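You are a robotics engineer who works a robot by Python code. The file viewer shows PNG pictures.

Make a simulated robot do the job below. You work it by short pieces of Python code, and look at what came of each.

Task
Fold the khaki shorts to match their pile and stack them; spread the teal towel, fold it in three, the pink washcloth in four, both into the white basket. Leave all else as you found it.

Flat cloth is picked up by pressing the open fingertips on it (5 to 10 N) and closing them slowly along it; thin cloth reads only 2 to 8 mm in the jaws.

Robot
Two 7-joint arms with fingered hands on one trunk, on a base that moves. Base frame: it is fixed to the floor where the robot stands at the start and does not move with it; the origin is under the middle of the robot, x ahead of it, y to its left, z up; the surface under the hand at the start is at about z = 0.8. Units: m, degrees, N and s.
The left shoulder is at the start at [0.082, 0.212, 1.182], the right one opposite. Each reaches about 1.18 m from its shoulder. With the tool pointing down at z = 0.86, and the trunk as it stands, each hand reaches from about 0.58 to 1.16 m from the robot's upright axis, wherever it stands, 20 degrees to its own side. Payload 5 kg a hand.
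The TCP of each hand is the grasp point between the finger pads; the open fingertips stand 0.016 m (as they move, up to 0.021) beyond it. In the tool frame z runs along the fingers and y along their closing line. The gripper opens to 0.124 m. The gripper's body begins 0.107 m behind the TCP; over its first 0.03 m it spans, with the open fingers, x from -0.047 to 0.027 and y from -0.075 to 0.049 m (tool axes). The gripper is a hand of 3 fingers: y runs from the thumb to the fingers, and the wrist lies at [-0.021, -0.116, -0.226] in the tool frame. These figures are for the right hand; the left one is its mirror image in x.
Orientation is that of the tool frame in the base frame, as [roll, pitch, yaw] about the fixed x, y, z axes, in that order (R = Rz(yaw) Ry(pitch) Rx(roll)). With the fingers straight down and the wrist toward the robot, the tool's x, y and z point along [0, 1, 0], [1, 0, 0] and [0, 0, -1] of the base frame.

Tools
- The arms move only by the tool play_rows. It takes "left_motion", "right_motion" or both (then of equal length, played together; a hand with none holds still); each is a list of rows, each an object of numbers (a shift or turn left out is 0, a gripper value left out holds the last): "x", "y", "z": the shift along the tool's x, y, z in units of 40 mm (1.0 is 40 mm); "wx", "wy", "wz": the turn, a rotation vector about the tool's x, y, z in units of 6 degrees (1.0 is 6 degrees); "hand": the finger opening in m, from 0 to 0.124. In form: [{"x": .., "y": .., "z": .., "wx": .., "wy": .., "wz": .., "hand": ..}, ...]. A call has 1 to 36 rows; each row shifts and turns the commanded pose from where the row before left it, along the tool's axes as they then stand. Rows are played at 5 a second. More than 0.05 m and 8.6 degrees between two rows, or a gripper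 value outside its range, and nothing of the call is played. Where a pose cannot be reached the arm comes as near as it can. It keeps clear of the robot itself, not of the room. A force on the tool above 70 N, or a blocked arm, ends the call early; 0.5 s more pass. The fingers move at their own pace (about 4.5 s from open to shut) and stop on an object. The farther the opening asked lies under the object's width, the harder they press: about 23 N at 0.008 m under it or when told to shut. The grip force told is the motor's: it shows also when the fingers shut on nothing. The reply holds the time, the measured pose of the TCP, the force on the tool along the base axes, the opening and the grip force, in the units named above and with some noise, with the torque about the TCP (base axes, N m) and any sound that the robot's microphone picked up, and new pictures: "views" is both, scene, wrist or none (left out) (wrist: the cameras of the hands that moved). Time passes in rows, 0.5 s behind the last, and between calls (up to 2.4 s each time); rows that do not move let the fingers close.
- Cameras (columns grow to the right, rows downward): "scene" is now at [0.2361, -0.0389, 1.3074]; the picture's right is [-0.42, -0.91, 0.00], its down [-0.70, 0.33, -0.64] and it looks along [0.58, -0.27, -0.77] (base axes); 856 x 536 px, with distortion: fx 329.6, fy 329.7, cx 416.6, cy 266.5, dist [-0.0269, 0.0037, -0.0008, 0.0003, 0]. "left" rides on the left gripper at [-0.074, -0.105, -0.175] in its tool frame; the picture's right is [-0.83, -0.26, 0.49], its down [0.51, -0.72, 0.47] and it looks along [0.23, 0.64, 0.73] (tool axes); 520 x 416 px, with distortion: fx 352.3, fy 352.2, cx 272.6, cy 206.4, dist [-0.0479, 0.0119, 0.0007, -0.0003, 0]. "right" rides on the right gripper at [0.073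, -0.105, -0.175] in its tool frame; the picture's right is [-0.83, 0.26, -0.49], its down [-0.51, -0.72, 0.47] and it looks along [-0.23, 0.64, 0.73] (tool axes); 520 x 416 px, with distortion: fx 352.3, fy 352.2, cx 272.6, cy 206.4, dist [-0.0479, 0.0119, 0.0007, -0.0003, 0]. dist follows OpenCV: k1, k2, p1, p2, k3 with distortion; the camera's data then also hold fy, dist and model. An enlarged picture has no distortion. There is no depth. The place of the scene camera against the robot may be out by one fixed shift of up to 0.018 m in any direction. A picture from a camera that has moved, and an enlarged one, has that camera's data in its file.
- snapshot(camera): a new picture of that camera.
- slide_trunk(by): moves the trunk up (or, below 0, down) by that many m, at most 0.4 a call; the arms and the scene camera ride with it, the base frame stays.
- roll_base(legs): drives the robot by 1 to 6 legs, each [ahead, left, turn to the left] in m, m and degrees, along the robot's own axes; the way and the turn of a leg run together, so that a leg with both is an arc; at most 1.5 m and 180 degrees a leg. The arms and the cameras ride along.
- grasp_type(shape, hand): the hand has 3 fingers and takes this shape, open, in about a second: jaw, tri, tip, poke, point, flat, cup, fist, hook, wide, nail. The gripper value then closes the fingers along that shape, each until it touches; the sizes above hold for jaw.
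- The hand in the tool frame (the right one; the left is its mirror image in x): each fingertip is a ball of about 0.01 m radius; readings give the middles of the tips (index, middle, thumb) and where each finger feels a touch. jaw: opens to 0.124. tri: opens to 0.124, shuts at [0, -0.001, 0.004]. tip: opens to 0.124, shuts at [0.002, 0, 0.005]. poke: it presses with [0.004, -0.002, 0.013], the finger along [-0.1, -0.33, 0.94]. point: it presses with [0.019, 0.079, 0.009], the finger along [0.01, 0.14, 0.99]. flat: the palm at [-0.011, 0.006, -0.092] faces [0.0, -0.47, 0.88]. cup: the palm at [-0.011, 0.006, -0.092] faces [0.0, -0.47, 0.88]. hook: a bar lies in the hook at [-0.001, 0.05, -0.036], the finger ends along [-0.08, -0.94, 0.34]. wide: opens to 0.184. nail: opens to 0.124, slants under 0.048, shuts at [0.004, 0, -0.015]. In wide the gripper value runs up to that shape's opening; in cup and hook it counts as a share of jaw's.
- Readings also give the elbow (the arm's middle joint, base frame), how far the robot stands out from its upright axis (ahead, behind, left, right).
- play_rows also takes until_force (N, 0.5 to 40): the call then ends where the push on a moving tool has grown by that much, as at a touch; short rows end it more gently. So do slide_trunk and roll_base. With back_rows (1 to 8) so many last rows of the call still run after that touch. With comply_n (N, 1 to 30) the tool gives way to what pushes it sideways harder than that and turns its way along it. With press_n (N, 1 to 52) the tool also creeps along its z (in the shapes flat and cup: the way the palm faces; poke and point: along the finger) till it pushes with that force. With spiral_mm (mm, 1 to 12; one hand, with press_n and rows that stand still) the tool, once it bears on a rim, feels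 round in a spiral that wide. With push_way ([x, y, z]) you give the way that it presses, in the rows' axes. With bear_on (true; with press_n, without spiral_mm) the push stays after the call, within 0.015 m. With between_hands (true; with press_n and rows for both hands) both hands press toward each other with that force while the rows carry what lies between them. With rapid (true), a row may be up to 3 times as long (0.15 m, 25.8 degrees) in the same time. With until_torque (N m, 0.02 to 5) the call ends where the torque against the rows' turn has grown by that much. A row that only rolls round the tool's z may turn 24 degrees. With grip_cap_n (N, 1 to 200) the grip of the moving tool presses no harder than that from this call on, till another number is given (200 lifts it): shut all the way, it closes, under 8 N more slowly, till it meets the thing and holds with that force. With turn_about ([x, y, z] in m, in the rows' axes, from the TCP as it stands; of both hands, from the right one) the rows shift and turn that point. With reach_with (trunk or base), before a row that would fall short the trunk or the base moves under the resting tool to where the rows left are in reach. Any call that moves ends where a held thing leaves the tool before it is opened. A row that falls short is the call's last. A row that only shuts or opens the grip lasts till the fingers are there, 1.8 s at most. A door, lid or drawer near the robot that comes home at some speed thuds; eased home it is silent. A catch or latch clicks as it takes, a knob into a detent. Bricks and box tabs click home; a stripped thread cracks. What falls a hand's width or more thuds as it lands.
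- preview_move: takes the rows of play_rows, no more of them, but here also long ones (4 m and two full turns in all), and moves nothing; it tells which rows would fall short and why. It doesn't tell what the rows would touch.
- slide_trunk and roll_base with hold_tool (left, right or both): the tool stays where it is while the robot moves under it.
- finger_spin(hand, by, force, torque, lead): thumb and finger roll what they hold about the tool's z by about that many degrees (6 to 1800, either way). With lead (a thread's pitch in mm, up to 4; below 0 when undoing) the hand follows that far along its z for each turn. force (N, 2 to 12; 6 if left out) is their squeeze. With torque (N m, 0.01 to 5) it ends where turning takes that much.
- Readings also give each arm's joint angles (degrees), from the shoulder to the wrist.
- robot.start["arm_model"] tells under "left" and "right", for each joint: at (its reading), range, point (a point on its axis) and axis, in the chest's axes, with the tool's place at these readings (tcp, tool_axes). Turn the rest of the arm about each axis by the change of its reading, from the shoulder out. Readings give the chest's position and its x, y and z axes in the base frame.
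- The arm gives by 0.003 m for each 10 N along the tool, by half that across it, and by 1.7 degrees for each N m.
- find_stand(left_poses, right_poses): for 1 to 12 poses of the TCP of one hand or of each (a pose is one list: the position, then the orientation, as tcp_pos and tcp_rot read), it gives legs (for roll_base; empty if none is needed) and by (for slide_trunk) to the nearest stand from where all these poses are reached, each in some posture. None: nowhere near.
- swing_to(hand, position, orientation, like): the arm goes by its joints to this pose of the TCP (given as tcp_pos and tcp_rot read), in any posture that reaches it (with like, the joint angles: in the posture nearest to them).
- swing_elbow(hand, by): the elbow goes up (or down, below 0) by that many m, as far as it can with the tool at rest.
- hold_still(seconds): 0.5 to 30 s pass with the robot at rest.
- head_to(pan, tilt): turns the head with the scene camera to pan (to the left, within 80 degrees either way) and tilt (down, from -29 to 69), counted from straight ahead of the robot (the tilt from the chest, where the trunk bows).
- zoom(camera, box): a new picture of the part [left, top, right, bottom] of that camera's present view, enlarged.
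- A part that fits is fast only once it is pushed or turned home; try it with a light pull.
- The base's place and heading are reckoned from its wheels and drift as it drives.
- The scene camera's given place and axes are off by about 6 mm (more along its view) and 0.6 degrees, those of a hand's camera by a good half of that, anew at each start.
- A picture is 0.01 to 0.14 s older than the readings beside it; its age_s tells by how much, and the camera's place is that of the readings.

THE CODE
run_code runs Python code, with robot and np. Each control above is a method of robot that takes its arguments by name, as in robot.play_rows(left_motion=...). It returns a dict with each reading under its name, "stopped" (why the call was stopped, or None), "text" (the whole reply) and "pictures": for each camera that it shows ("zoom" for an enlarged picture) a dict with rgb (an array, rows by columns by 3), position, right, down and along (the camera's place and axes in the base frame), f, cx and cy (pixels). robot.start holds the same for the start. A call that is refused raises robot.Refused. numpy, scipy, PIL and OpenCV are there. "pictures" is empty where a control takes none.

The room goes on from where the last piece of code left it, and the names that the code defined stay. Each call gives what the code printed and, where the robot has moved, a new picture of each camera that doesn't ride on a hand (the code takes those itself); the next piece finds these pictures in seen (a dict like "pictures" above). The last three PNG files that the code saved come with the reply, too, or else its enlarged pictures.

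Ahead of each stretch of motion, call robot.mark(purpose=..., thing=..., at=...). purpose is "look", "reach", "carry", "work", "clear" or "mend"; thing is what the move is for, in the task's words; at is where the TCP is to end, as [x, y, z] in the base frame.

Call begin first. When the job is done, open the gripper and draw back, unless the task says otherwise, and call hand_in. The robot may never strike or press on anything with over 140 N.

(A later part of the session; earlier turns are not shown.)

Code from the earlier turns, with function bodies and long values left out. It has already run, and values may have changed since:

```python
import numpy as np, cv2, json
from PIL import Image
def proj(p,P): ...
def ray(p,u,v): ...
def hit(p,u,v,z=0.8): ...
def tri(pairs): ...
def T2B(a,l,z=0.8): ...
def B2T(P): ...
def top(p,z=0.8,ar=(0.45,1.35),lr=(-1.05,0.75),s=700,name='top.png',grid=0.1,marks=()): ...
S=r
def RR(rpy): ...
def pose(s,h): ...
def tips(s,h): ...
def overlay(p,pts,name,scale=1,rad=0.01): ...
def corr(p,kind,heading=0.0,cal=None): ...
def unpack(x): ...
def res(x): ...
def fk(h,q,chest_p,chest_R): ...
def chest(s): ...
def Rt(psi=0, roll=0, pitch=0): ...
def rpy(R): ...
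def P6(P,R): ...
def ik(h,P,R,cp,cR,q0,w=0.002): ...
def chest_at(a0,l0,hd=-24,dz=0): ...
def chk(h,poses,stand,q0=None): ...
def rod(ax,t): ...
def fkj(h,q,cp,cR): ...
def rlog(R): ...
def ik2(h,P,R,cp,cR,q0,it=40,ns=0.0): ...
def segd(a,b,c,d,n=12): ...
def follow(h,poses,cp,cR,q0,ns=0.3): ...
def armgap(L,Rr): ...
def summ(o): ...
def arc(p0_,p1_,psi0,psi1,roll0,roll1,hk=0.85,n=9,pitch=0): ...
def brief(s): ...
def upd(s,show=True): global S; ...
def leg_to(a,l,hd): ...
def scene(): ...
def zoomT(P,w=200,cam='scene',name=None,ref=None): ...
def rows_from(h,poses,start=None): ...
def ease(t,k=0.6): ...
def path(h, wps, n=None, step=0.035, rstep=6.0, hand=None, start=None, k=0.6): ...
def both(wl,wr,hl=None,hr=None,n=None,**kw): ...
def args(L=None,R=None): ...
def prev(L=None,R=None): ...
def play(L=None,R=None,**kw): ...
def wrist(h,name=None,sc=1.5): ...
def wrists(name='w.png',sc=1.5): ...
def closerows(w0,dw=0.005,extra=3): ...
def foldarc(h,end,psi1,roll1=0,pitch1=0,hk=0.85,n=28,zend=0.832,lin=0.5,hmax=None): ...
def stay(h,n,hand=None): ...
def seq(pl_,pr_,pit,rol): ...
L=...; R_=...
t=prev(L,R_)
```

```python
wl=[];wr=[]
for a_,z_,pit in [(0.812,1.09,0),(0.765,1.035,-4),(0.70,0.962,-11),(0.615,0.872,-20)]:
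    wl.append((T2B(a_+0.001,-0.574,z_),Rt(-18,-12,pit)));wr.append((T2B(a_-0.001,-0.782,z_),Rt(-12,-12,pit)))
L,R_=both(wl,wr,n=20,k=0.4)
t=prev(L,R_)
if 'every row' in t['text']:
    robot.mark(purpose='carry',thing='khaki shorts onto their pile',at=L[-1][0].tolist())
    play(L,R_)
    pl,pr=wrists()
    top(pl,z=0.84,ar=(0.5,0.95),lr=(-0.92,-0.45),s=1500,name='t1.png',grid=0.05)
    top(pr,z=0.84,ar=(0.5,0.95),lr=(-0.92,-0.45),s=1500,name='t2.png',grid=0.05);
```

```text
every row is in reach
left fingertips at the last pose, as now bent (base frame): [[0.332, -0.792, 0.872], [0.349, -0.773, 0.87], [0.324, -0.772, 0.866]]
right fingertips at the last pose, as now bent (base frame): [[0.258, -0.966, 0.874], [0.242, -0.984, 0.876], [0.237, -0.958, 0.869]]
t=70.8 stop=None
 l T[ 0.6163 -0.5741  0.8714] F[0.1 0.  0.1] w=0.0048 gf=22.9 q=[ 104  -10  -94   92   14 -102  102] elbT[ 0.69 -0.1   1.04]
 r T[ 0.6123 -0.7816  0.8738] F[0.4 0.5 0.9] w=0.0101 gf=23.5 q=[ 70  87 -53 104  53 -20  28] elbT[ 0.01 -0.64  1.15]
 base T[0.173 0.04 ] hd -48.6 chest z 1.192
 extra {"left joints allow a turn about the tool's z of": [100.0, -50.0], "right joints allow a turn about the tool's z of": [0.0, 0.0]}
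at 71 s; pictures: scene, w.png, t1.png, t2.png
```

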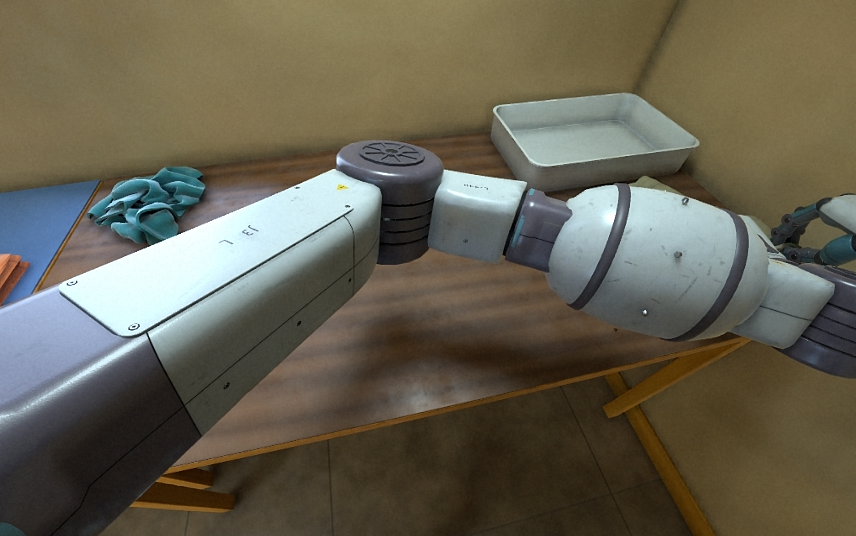

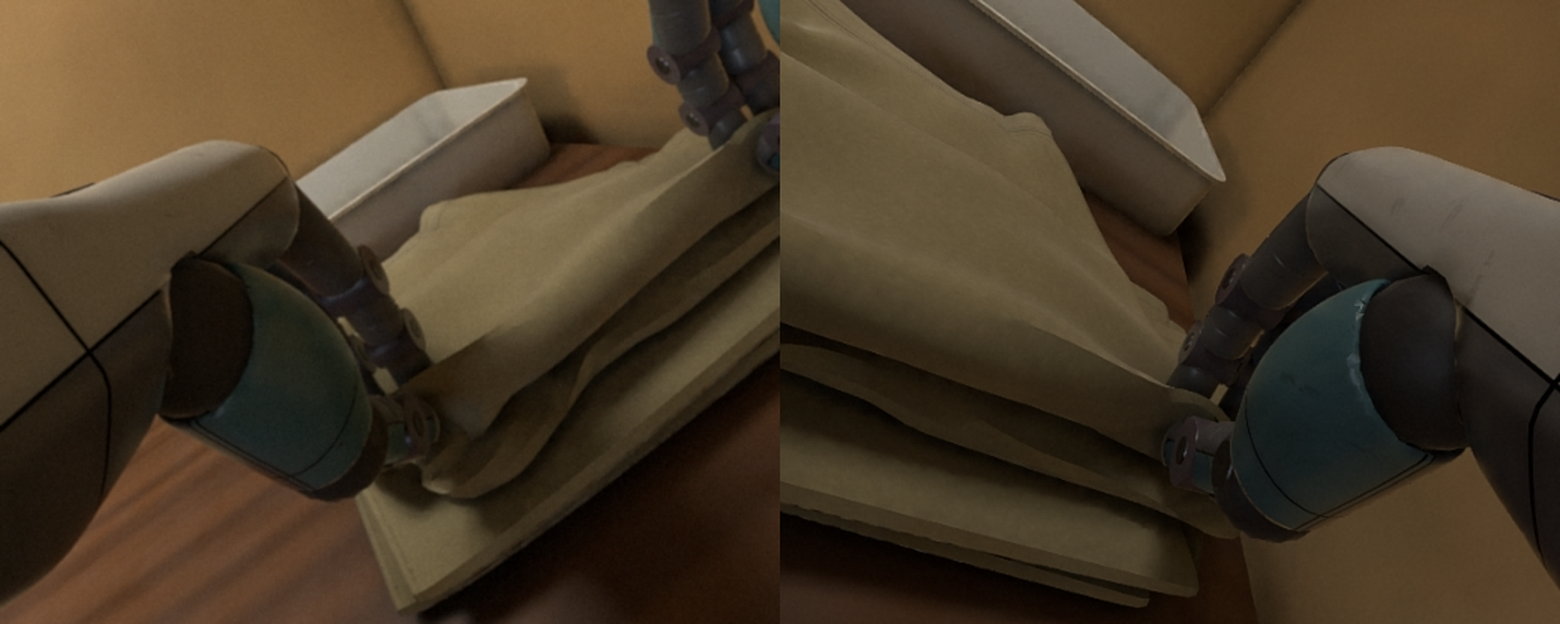

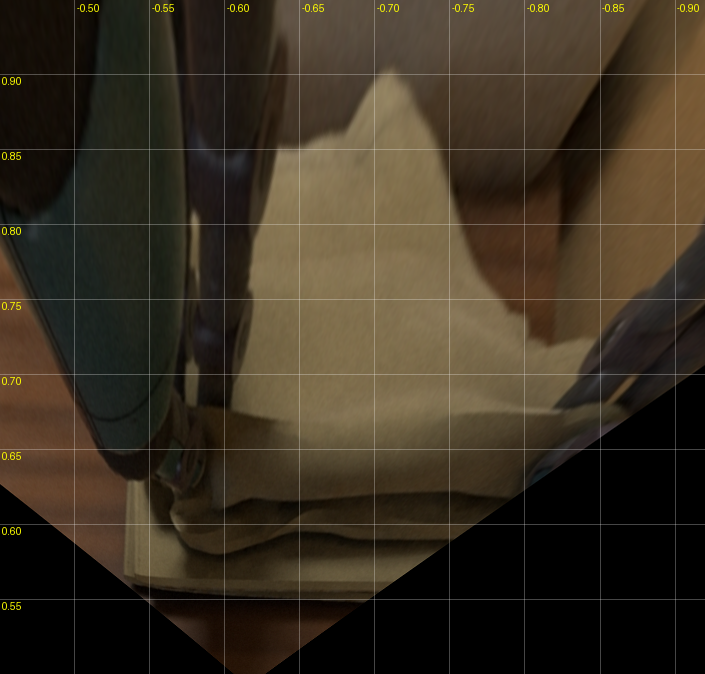

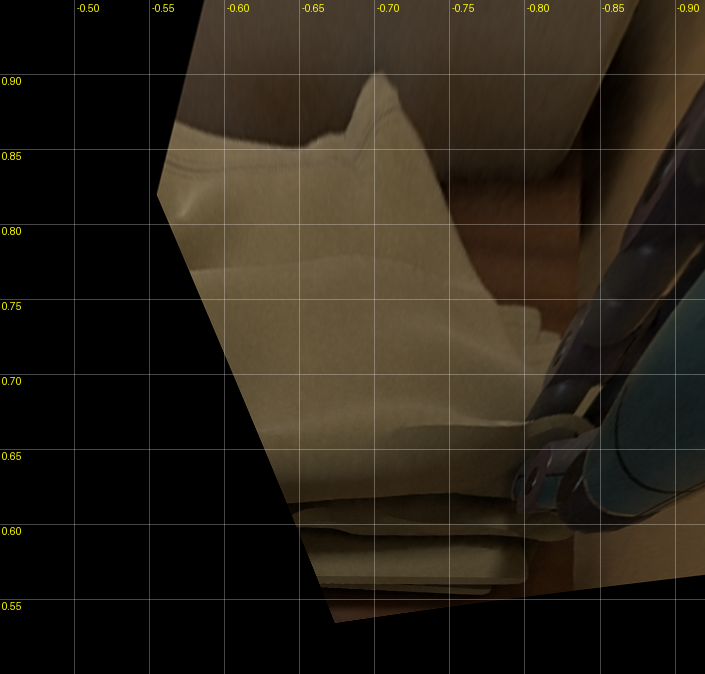

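```python
def bright(im,g=1.7): return np.clip((im/255.)**0.85*255*g,0,255).astype(np.uint8)
def zoomB(cam,box,name,g=1.7,sc=1.6):
    z=corr(robot.zoom(camera=cam,box=box)['pictures']['zoom'],cam,S['robot x, y, heading'][2])
    H,W=z['rgb'].shape[:2];Image.fromarray(bright(z['rgb'],g)).resize((int(W*sc),int(H*sc)),Image.LANCZOS).save(name);return z
a=zoomB('left',[200,100,520,416],'z1.png',sc=2);b=zoomB('right',[0,0,320,256],'z2.png',sc=2);c=zoomB('right',[0,160,320,416],'z3.png',g=2.4,sc=2)
print(B2T(tri([(pl,432/1.5,206/1.5),(pr,(1030-780)/1.5,115/1.5)])[0]))
```

```text
[ 0.82229861 -0.68938229  0.8647699 ]
at 71 s; pictures: z1.png, z2.png, z3.png
```

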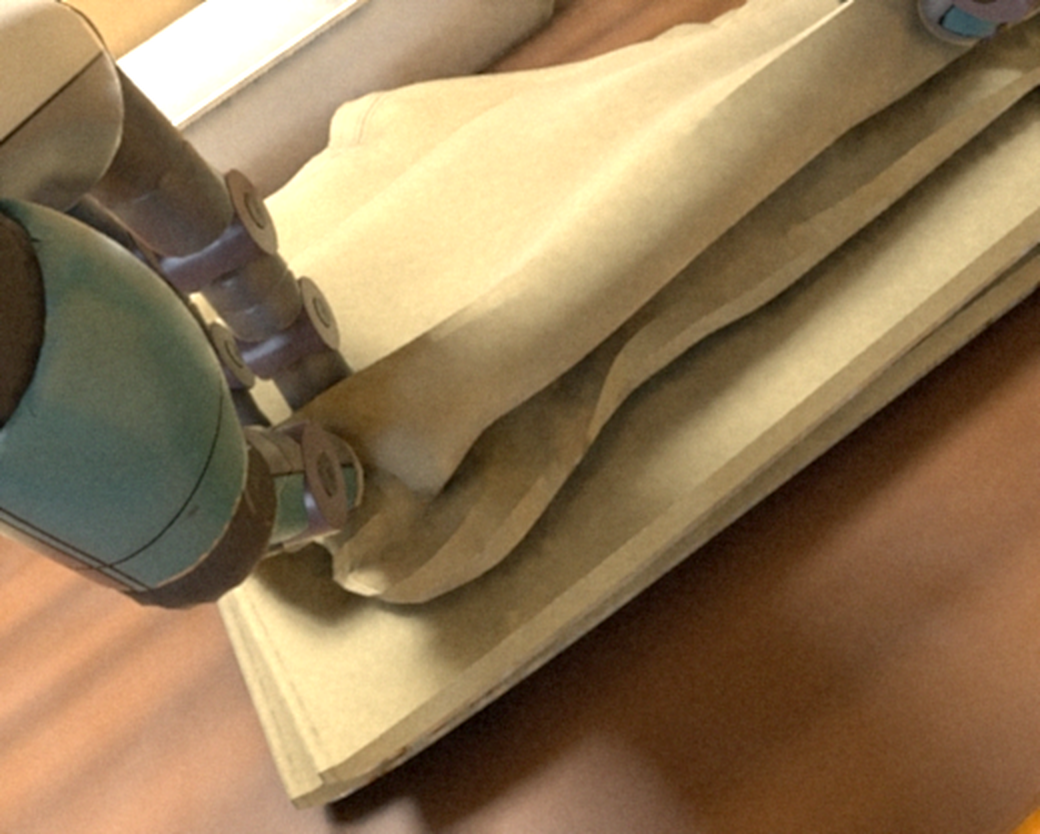

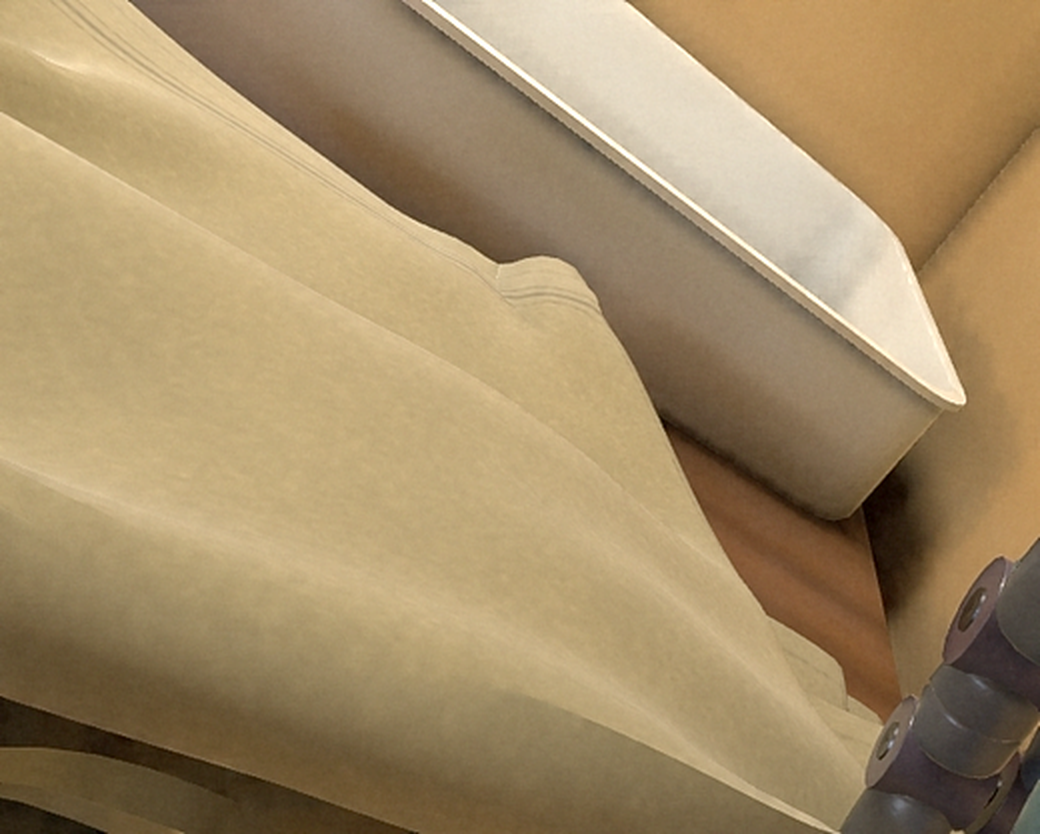

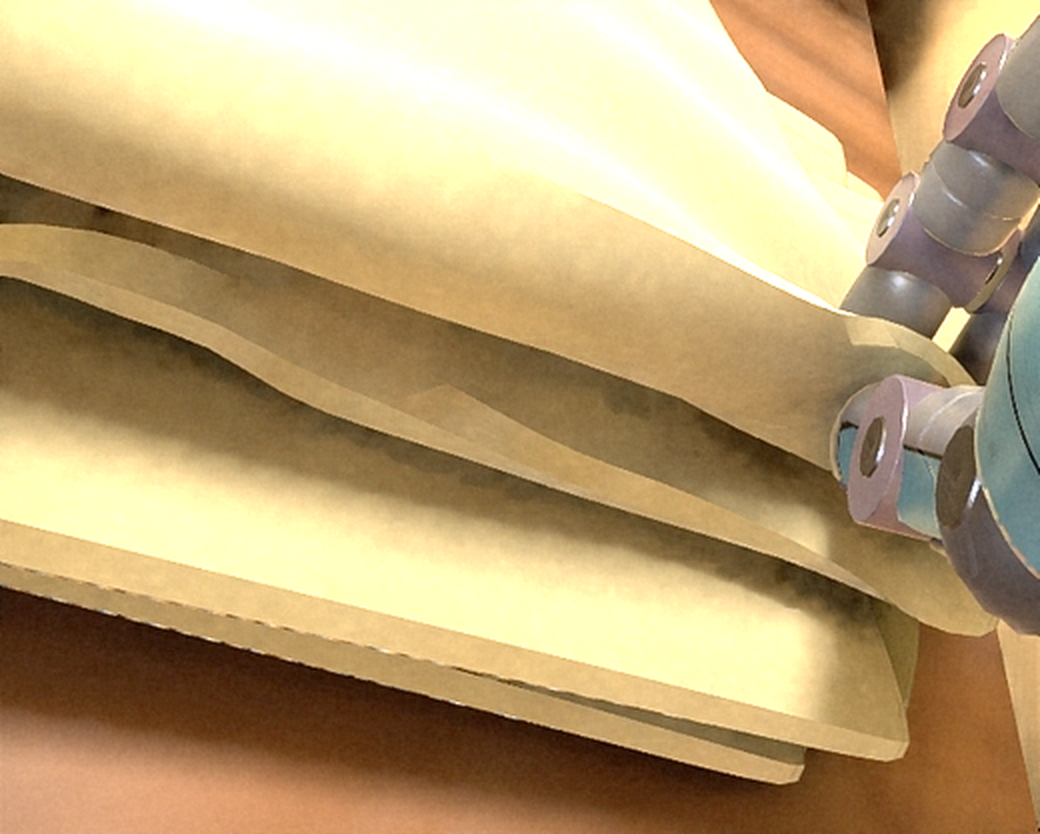

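```python
wl=[];wr=[]
for a_,z_,pit in [(0.68,0.965,-12),(0.76,1.075,-4),(0.825,1.122,0),(0.868,1.118,0),(0.862,1.075,0),(0.805,1.008,-3),(0.738,0.942,-8),(0.668,0.888,-14),(0.603,0.872,-20)]:
    wl.append((T2B(a_+0.001,-0.569,z_),Rt(-18,-12,pit)));wr.append((T2B(a_-0.001,-0.779,z_),Rt(-12,-12,pit)))
L,R_=both(wl,wr,n=36,k=0.25)
t=prev(L,R_)
if 'every row' in t['text']:
    robot.mark(purpose='mend',thing='khaki shorts, lay them flat on their pile',at=L[-1][0].tolist())
    play(L,R_)
    pl,pr=wrists()
    top(pl,z=0.84,ar=(0.5,0.95),lr=(-0.92,-0.45),s=1500,name='t1.png',grid=0.05)
    top(pr,z=0.84,ar=(0.5,0.95),lr=(-0.92,-0.45),s=1500,name='t2.png',grid=0.05);
```

```text
every row is in reach
left fingertips at the last pose, as now bent (base frame): [[0.323, -0.783, 0.873], [0.34, -0.763, 0.871], [0.316, -0.763, 0.867]]
right fingertips at the last pose, as now bent (base frame): [[0.25, -0.96, 0.872], [0.234, -0.978, 0.874], [0.228, -0.953, 0.867]]
t=78.5 stop=None
 l T[ 0.604  -0.5694  0.871 ] F[ 0.7  0.3 -0.8] w=0.0043 gf=22.8 q=[ 103  -11  -94   93   14 -103  102] elbT[ 0.68 -0.1   1.04]
 r T[ 0.6021 -0.7784  0.8715] F[ 0.7 -0.  -0.5] w=0.0098 gf=22.7 q=[ 64  88 -49 106  49 -19  32] elbT[-0.   -0.64  1.16]
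 base T[0.173 0.04 ] hd -48.6 chest z 1.192
 extra {"left joints allow a turn about the tool's z of": [100.0, -20.0], "right joints allow a turn about the tool's z of": [0.0, 0.0]}
at 79 s; pictures: scene, w.png, t1.png, t2.png
```

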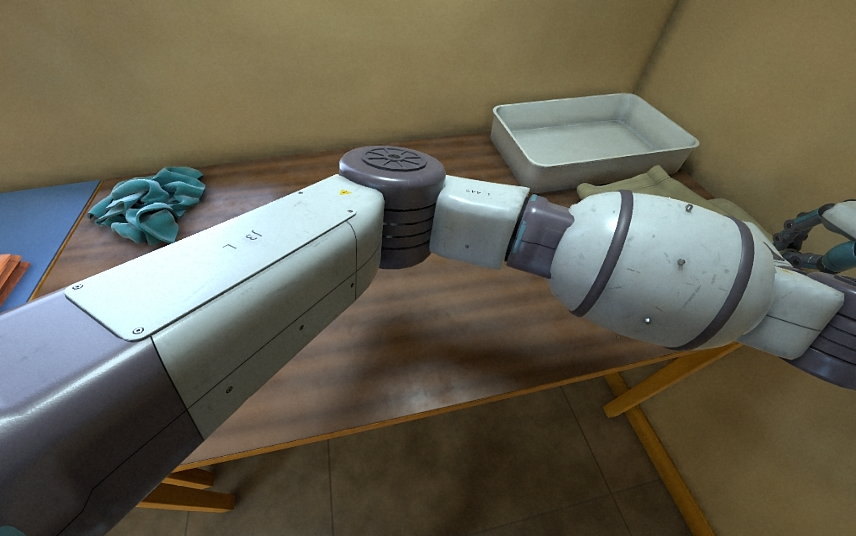

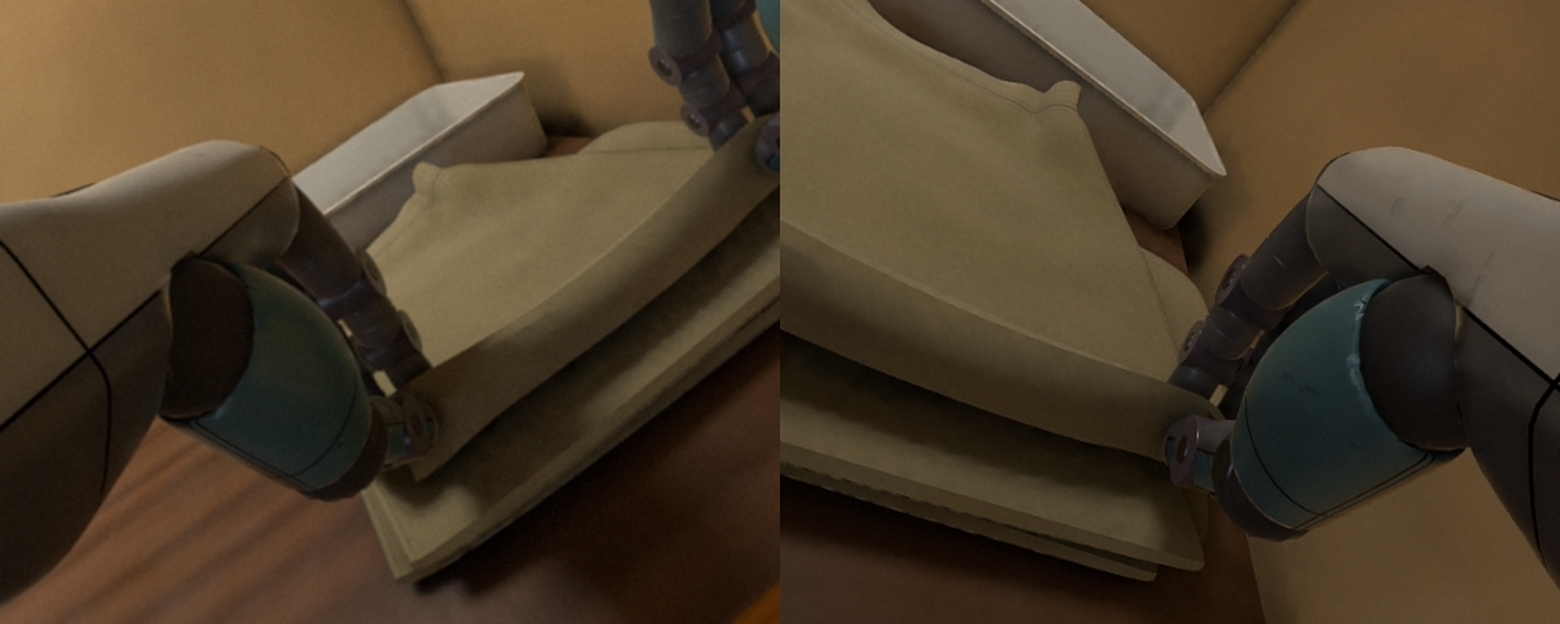

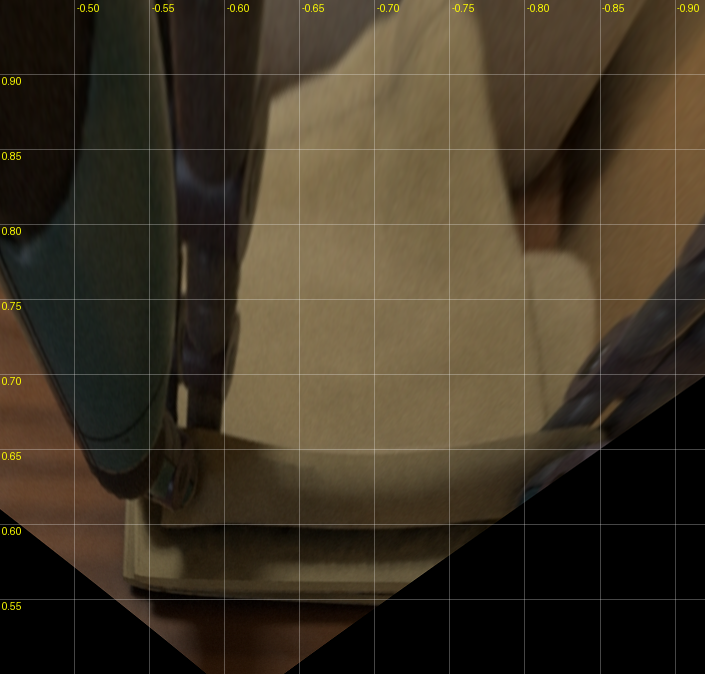

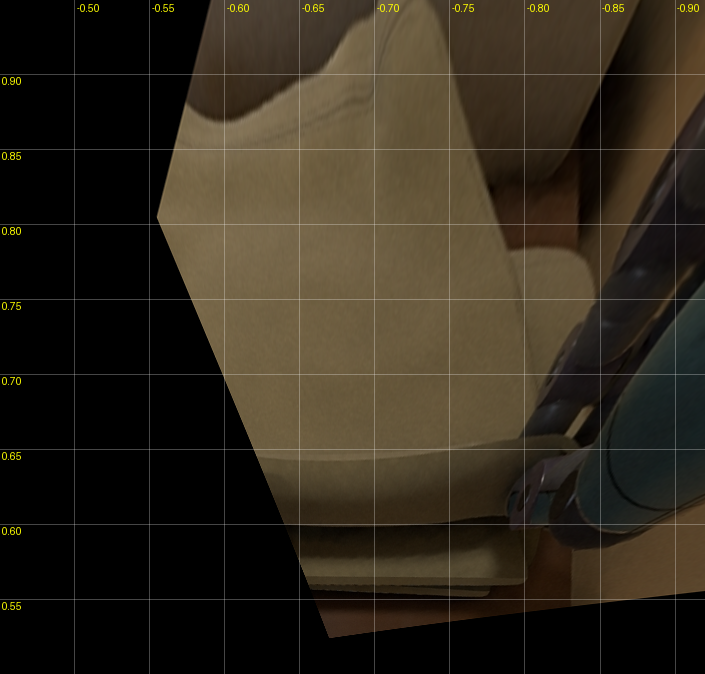

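```python
L0,R0=both([(T2B(0.598,-0.569,0.865),Rt(-18,-12,-22))],[(T2B(0.596,-0.779,0.865),Rt(-12,-12,-22))],n=2)
L0+=[(L0[-1][0],L0[-1][1],0.04)]*6;R0+=[(R0[-1][0],R0[-1][1],0.04)]*6
wl=[(T2B(0.575,-0.567,0.89),Rt(-18,-12,-22)),(T2B(0.60,-0.53,0.96),Rt(-20,-10,-14)),(T2B(0.76,-0.28,1.04),Rt(-24,-4,-4)),(T2B(0.92,0.02,1.05),Rt(-24))]
wr=[(T2B(0.573,-0.777,0.89),Rt(-12,-12,-22)),(T2B(0.595,-0.75,0.96),Rt(-12,-10,-14)),(T2B(0.66,-0.58,1.04),Rt(-14,-4,-4)),(T2B(0.76,-0.40,1.05),Rt(-14))]
n=27
L=L0+path('left',wl,n=n,start=L0[-1][:2],k=0.6);R_=R0+path('right',wr[:2]+wr[2:],n=n,start=R0[-1][:2],k=0.6)
print(np.round([np.linalg.norm(l[0]-r_[0]) for l,r_ in zip(L,R_)],2))
t=prev(L,R_)
if 'every row' in t['text']:
    robot.mark(purpose='clear',thing='khaki shorts on their pile',at=L[-1][0].tolist())
    play(L,R_)
    pl,pr=wrists()
    zp=zoomT(T2B(0.72,-0.69,0.82),w=280,name='z1.png');top(zp,z=0.845,ar=(0.5,0.95),lr=(-0.92,-0.45),s=1600,name='top.png',grid=0.05);
```

```text
[0.21 0.21 0.21 0.21 0.21 0.21 0.21 0.21 0.21 0.21 0.22 0.22 0.23 0.24
 0.25 0.26 0.27 0.28 0.3  0.31 0.32 0.33 0.34 0.36 0.37 0.38 0.39 0.4
 0.41 0.42 0.43 0.43 0.44 0.45 0.45]
every row is in reach
left fingertips at the last pose, as now bent (base frame): [[0.851, -0.371, 1.046], [0.868, -0.353, 1.047], [0.842, -0.35, 1.049]]
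right fingertips at the last pose, as now bent (base frame): [[0.547, -0.678, 1.047], [0.531, -0.695, 1.048], [0.526, -0.671, 1.05]]
t=86.9 stop=None
 l T[0.9197 0.0209 1.0512] F[0.3 0.3 0.1] w=0.0406 gf=0.1 q=[115  68 -70 122  66 -81  54] elbT[0.71 0.5  1.17]
 r T[ 0.7605 -0.4006  1.051 ] F[-0.1  0.1  0. ] w=0.0410 gf=0.1 q=[ 96  44 -46 118  56 -96  46] elbT[ 0.33 -0.62  1.05]
 base T[0.173 0.04 ] hd -48.6 chest z 1.192
 extra {"left joints allow a turn about the tool's z of": [210.0, -120.0], "right joints allow a turn about the tool's z of": [140.0, -210.0]}
at 87 s; pictures: scene, w.png, z1.png, top.png
```

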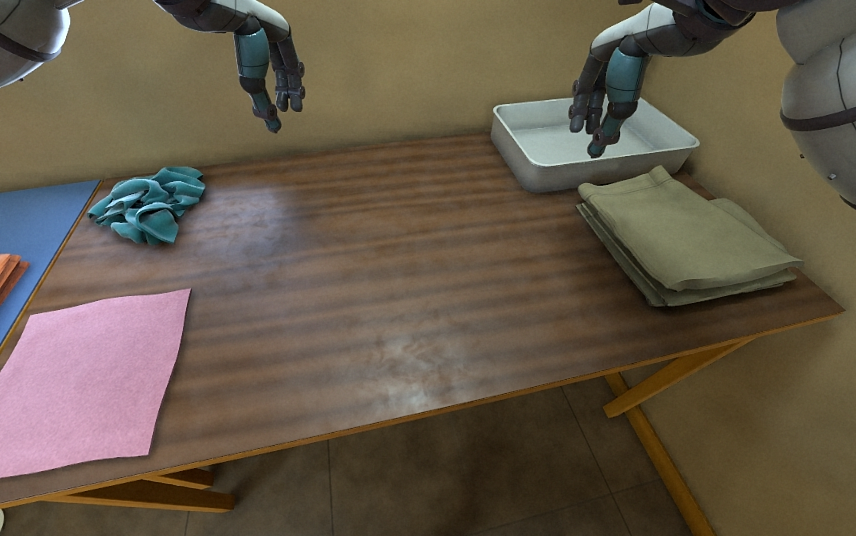

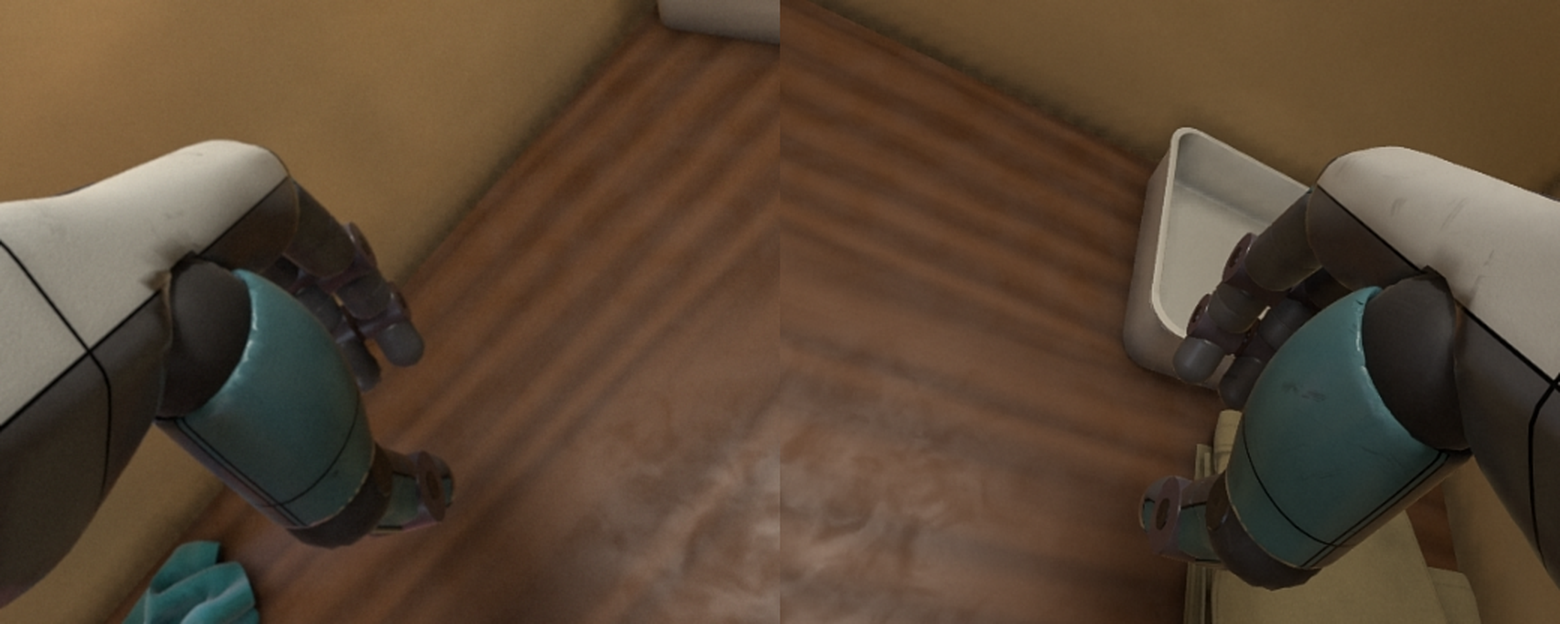

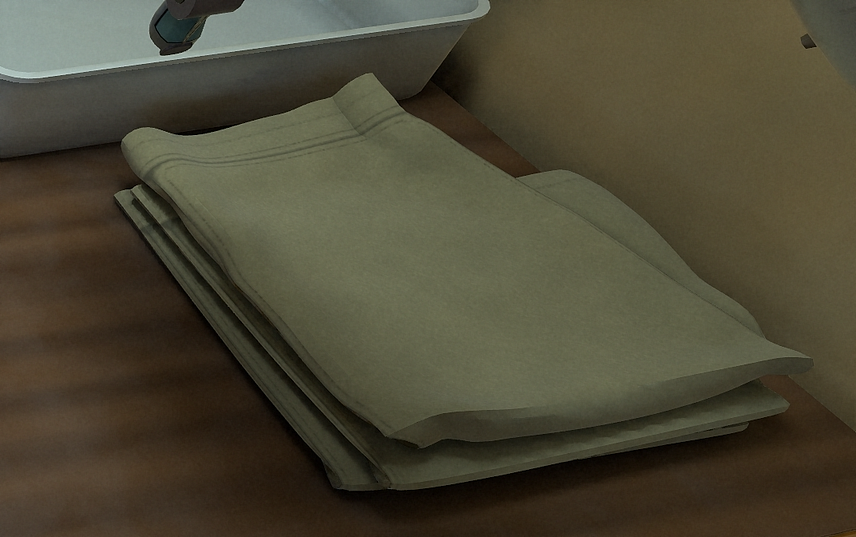

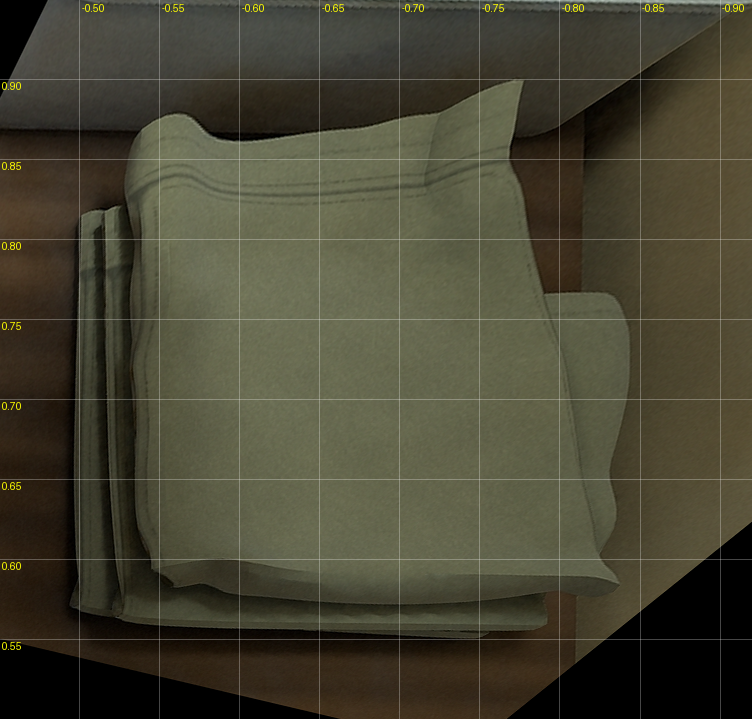

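```python
zt0=zoomT(T2B(1.06,0.40,0.82),w=145,name='z0.png')
robot.mark(purpose='reach',thing='teal towel',at=T2B(0.95,0.33,0.85).tolist())
upd(robot.roll_base(legs=[leg_to(0.13,0.0,-24)]))
zt1=zoomT(T2B(1.06,0.40,0.82),w=145,name='z1.png')
pl,pr=wrists()
```

```text
t=88.9 stop=None
 l T[0.8131 0.2972 1.0514] F[0.2 0.4 0.1] w=0.0406 gf=0.0 q=[115  68 -70 122  66 -81  54] elbT[0.42 0.64 1.17]
 r T[ 0.8467 -0.152   1.0514] F[-0.   0.1 -0.2] w=0.0410 gf=0.0 q=[ 96  44 -46 118  56 -96  46] elbT[ 0.55 -0.53  1.05]
 base T[ 0.131 -0.002] hd -24.0 chest z 1.192
at 89 s; pictures: scene, z0.png, z1.png, w.png
```

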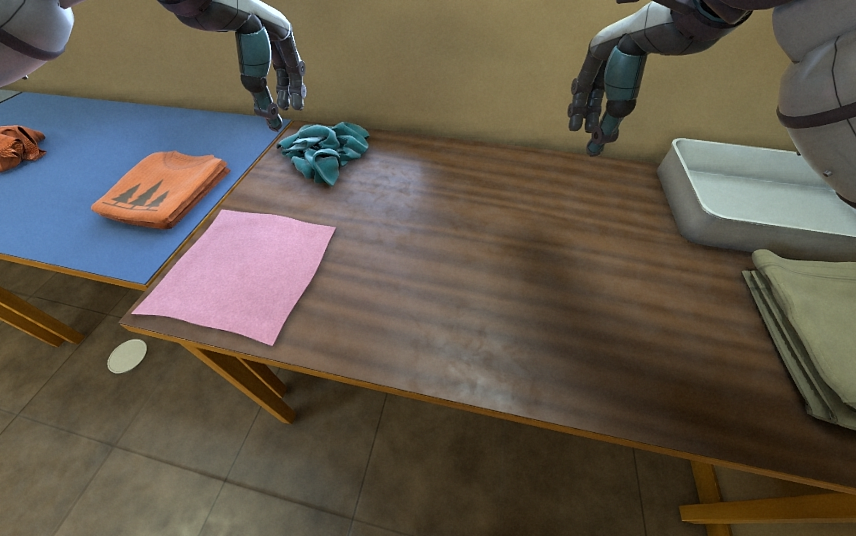

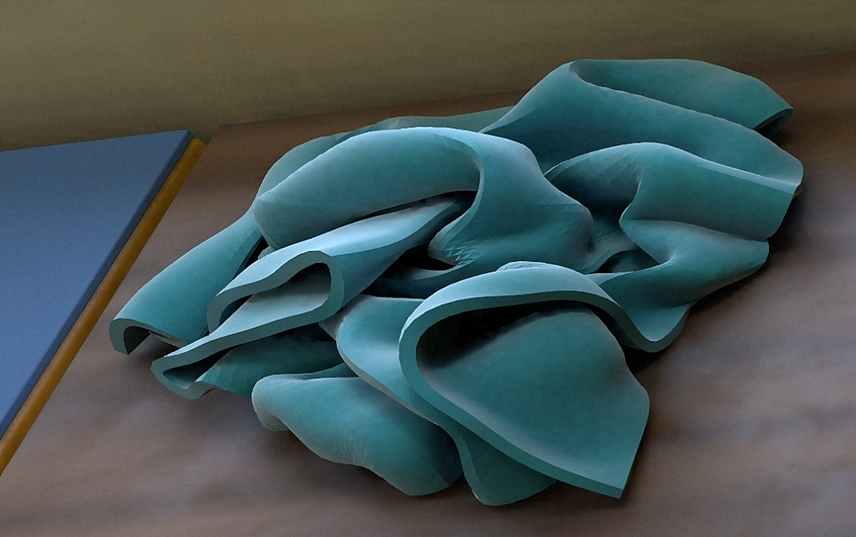

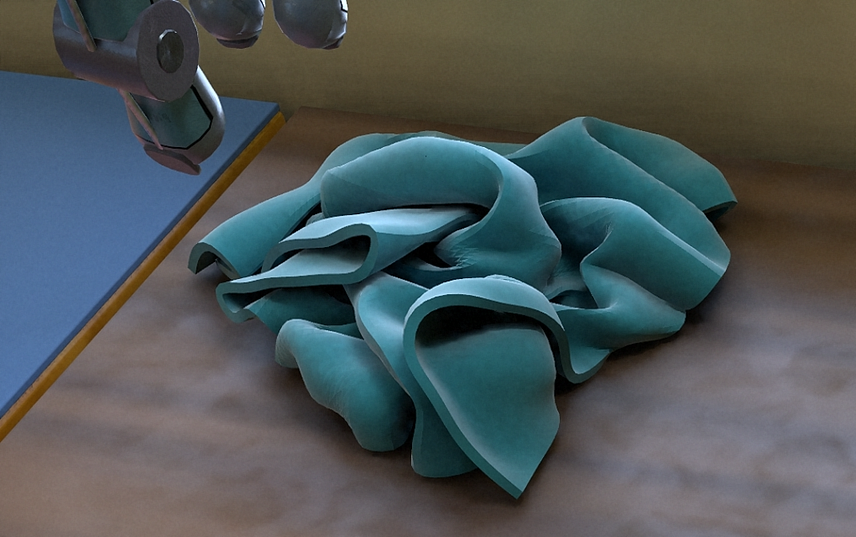

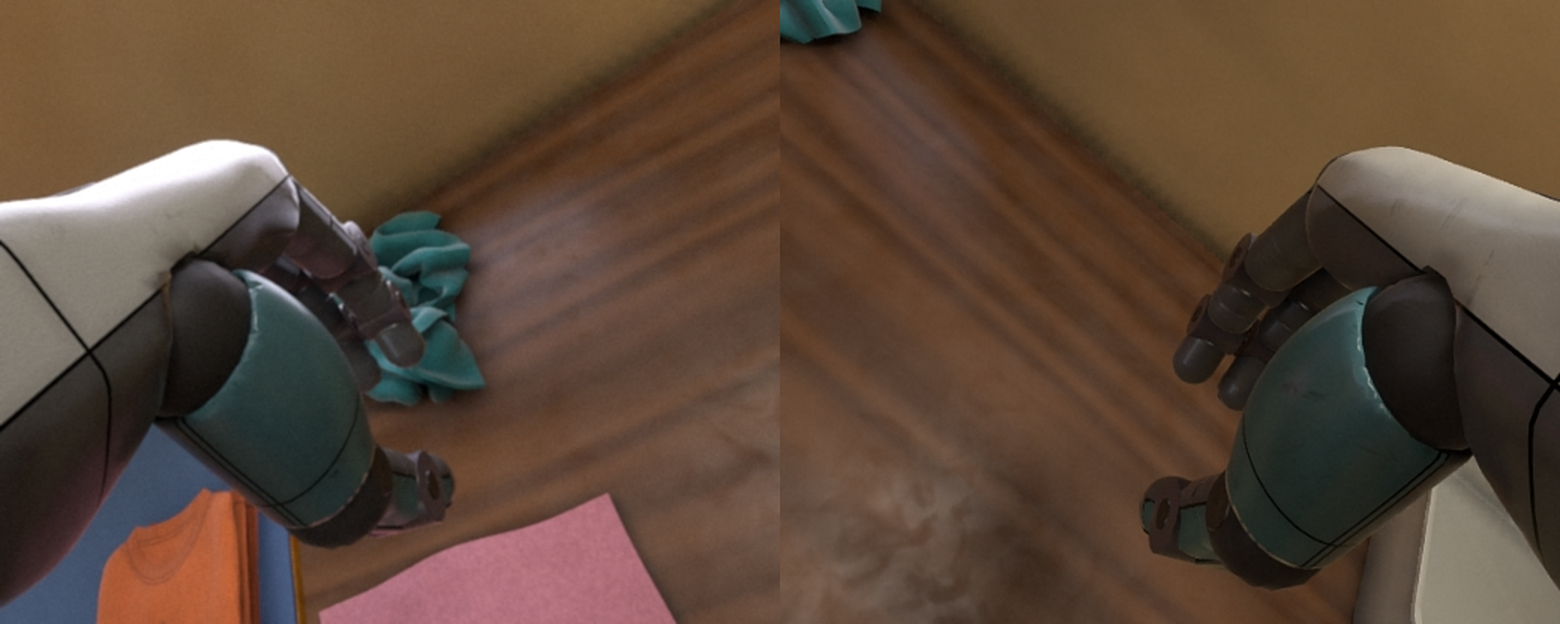

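```python
Image.fromarray(bright(zt1['rgb'][90:520,160:770],1.3)).resize((1830,1290),Image.LANCZOS).save('z1.png')
Image.fromarray(bright(zt0['rgb'][40:520,90:830],1.3)).resize((1850,1200),Image.LANCZOS).save('z0.png')
zl=zoomB('left',[200,120,400,280],'z2.png',g=1.5,sc=2)
for n_,(u0,v0,u1,v1) in dict(A=(621,497,517,498),B=(794,112,738,204),C=(125,353,193,272),arch=(520,265,490,277),R=(801,185,729,265)).items():
    X,e=tri([(zt0,u0,v0),(zt1,u1,v1)]);print(n_,B2T(X).round(3),np.round(e,4),B2T(hit(zt1,u1,v1,0.805)).round(3))
```

```text
A [0.947 0.323 0.798] [0.0015 0.0015] [0.941 0.319 0.805]
B [1.165 0.293 0.806] [0.0019 0.0019] [1.17  0.295 0.805]
C [1.081 0.535 0.792] [0.0012 0.0012] [1.064 0.522 0.805]
arch [1.097 0.393 0.796] [0.0021 0.0021] [1.088 0.388 0.805]
R [1.097 0.275 0.817] [0.0028 0.0028] [1.12  0.284 0.805]
at 89 s; pictures: z1.png, z0.png, z2.png
```

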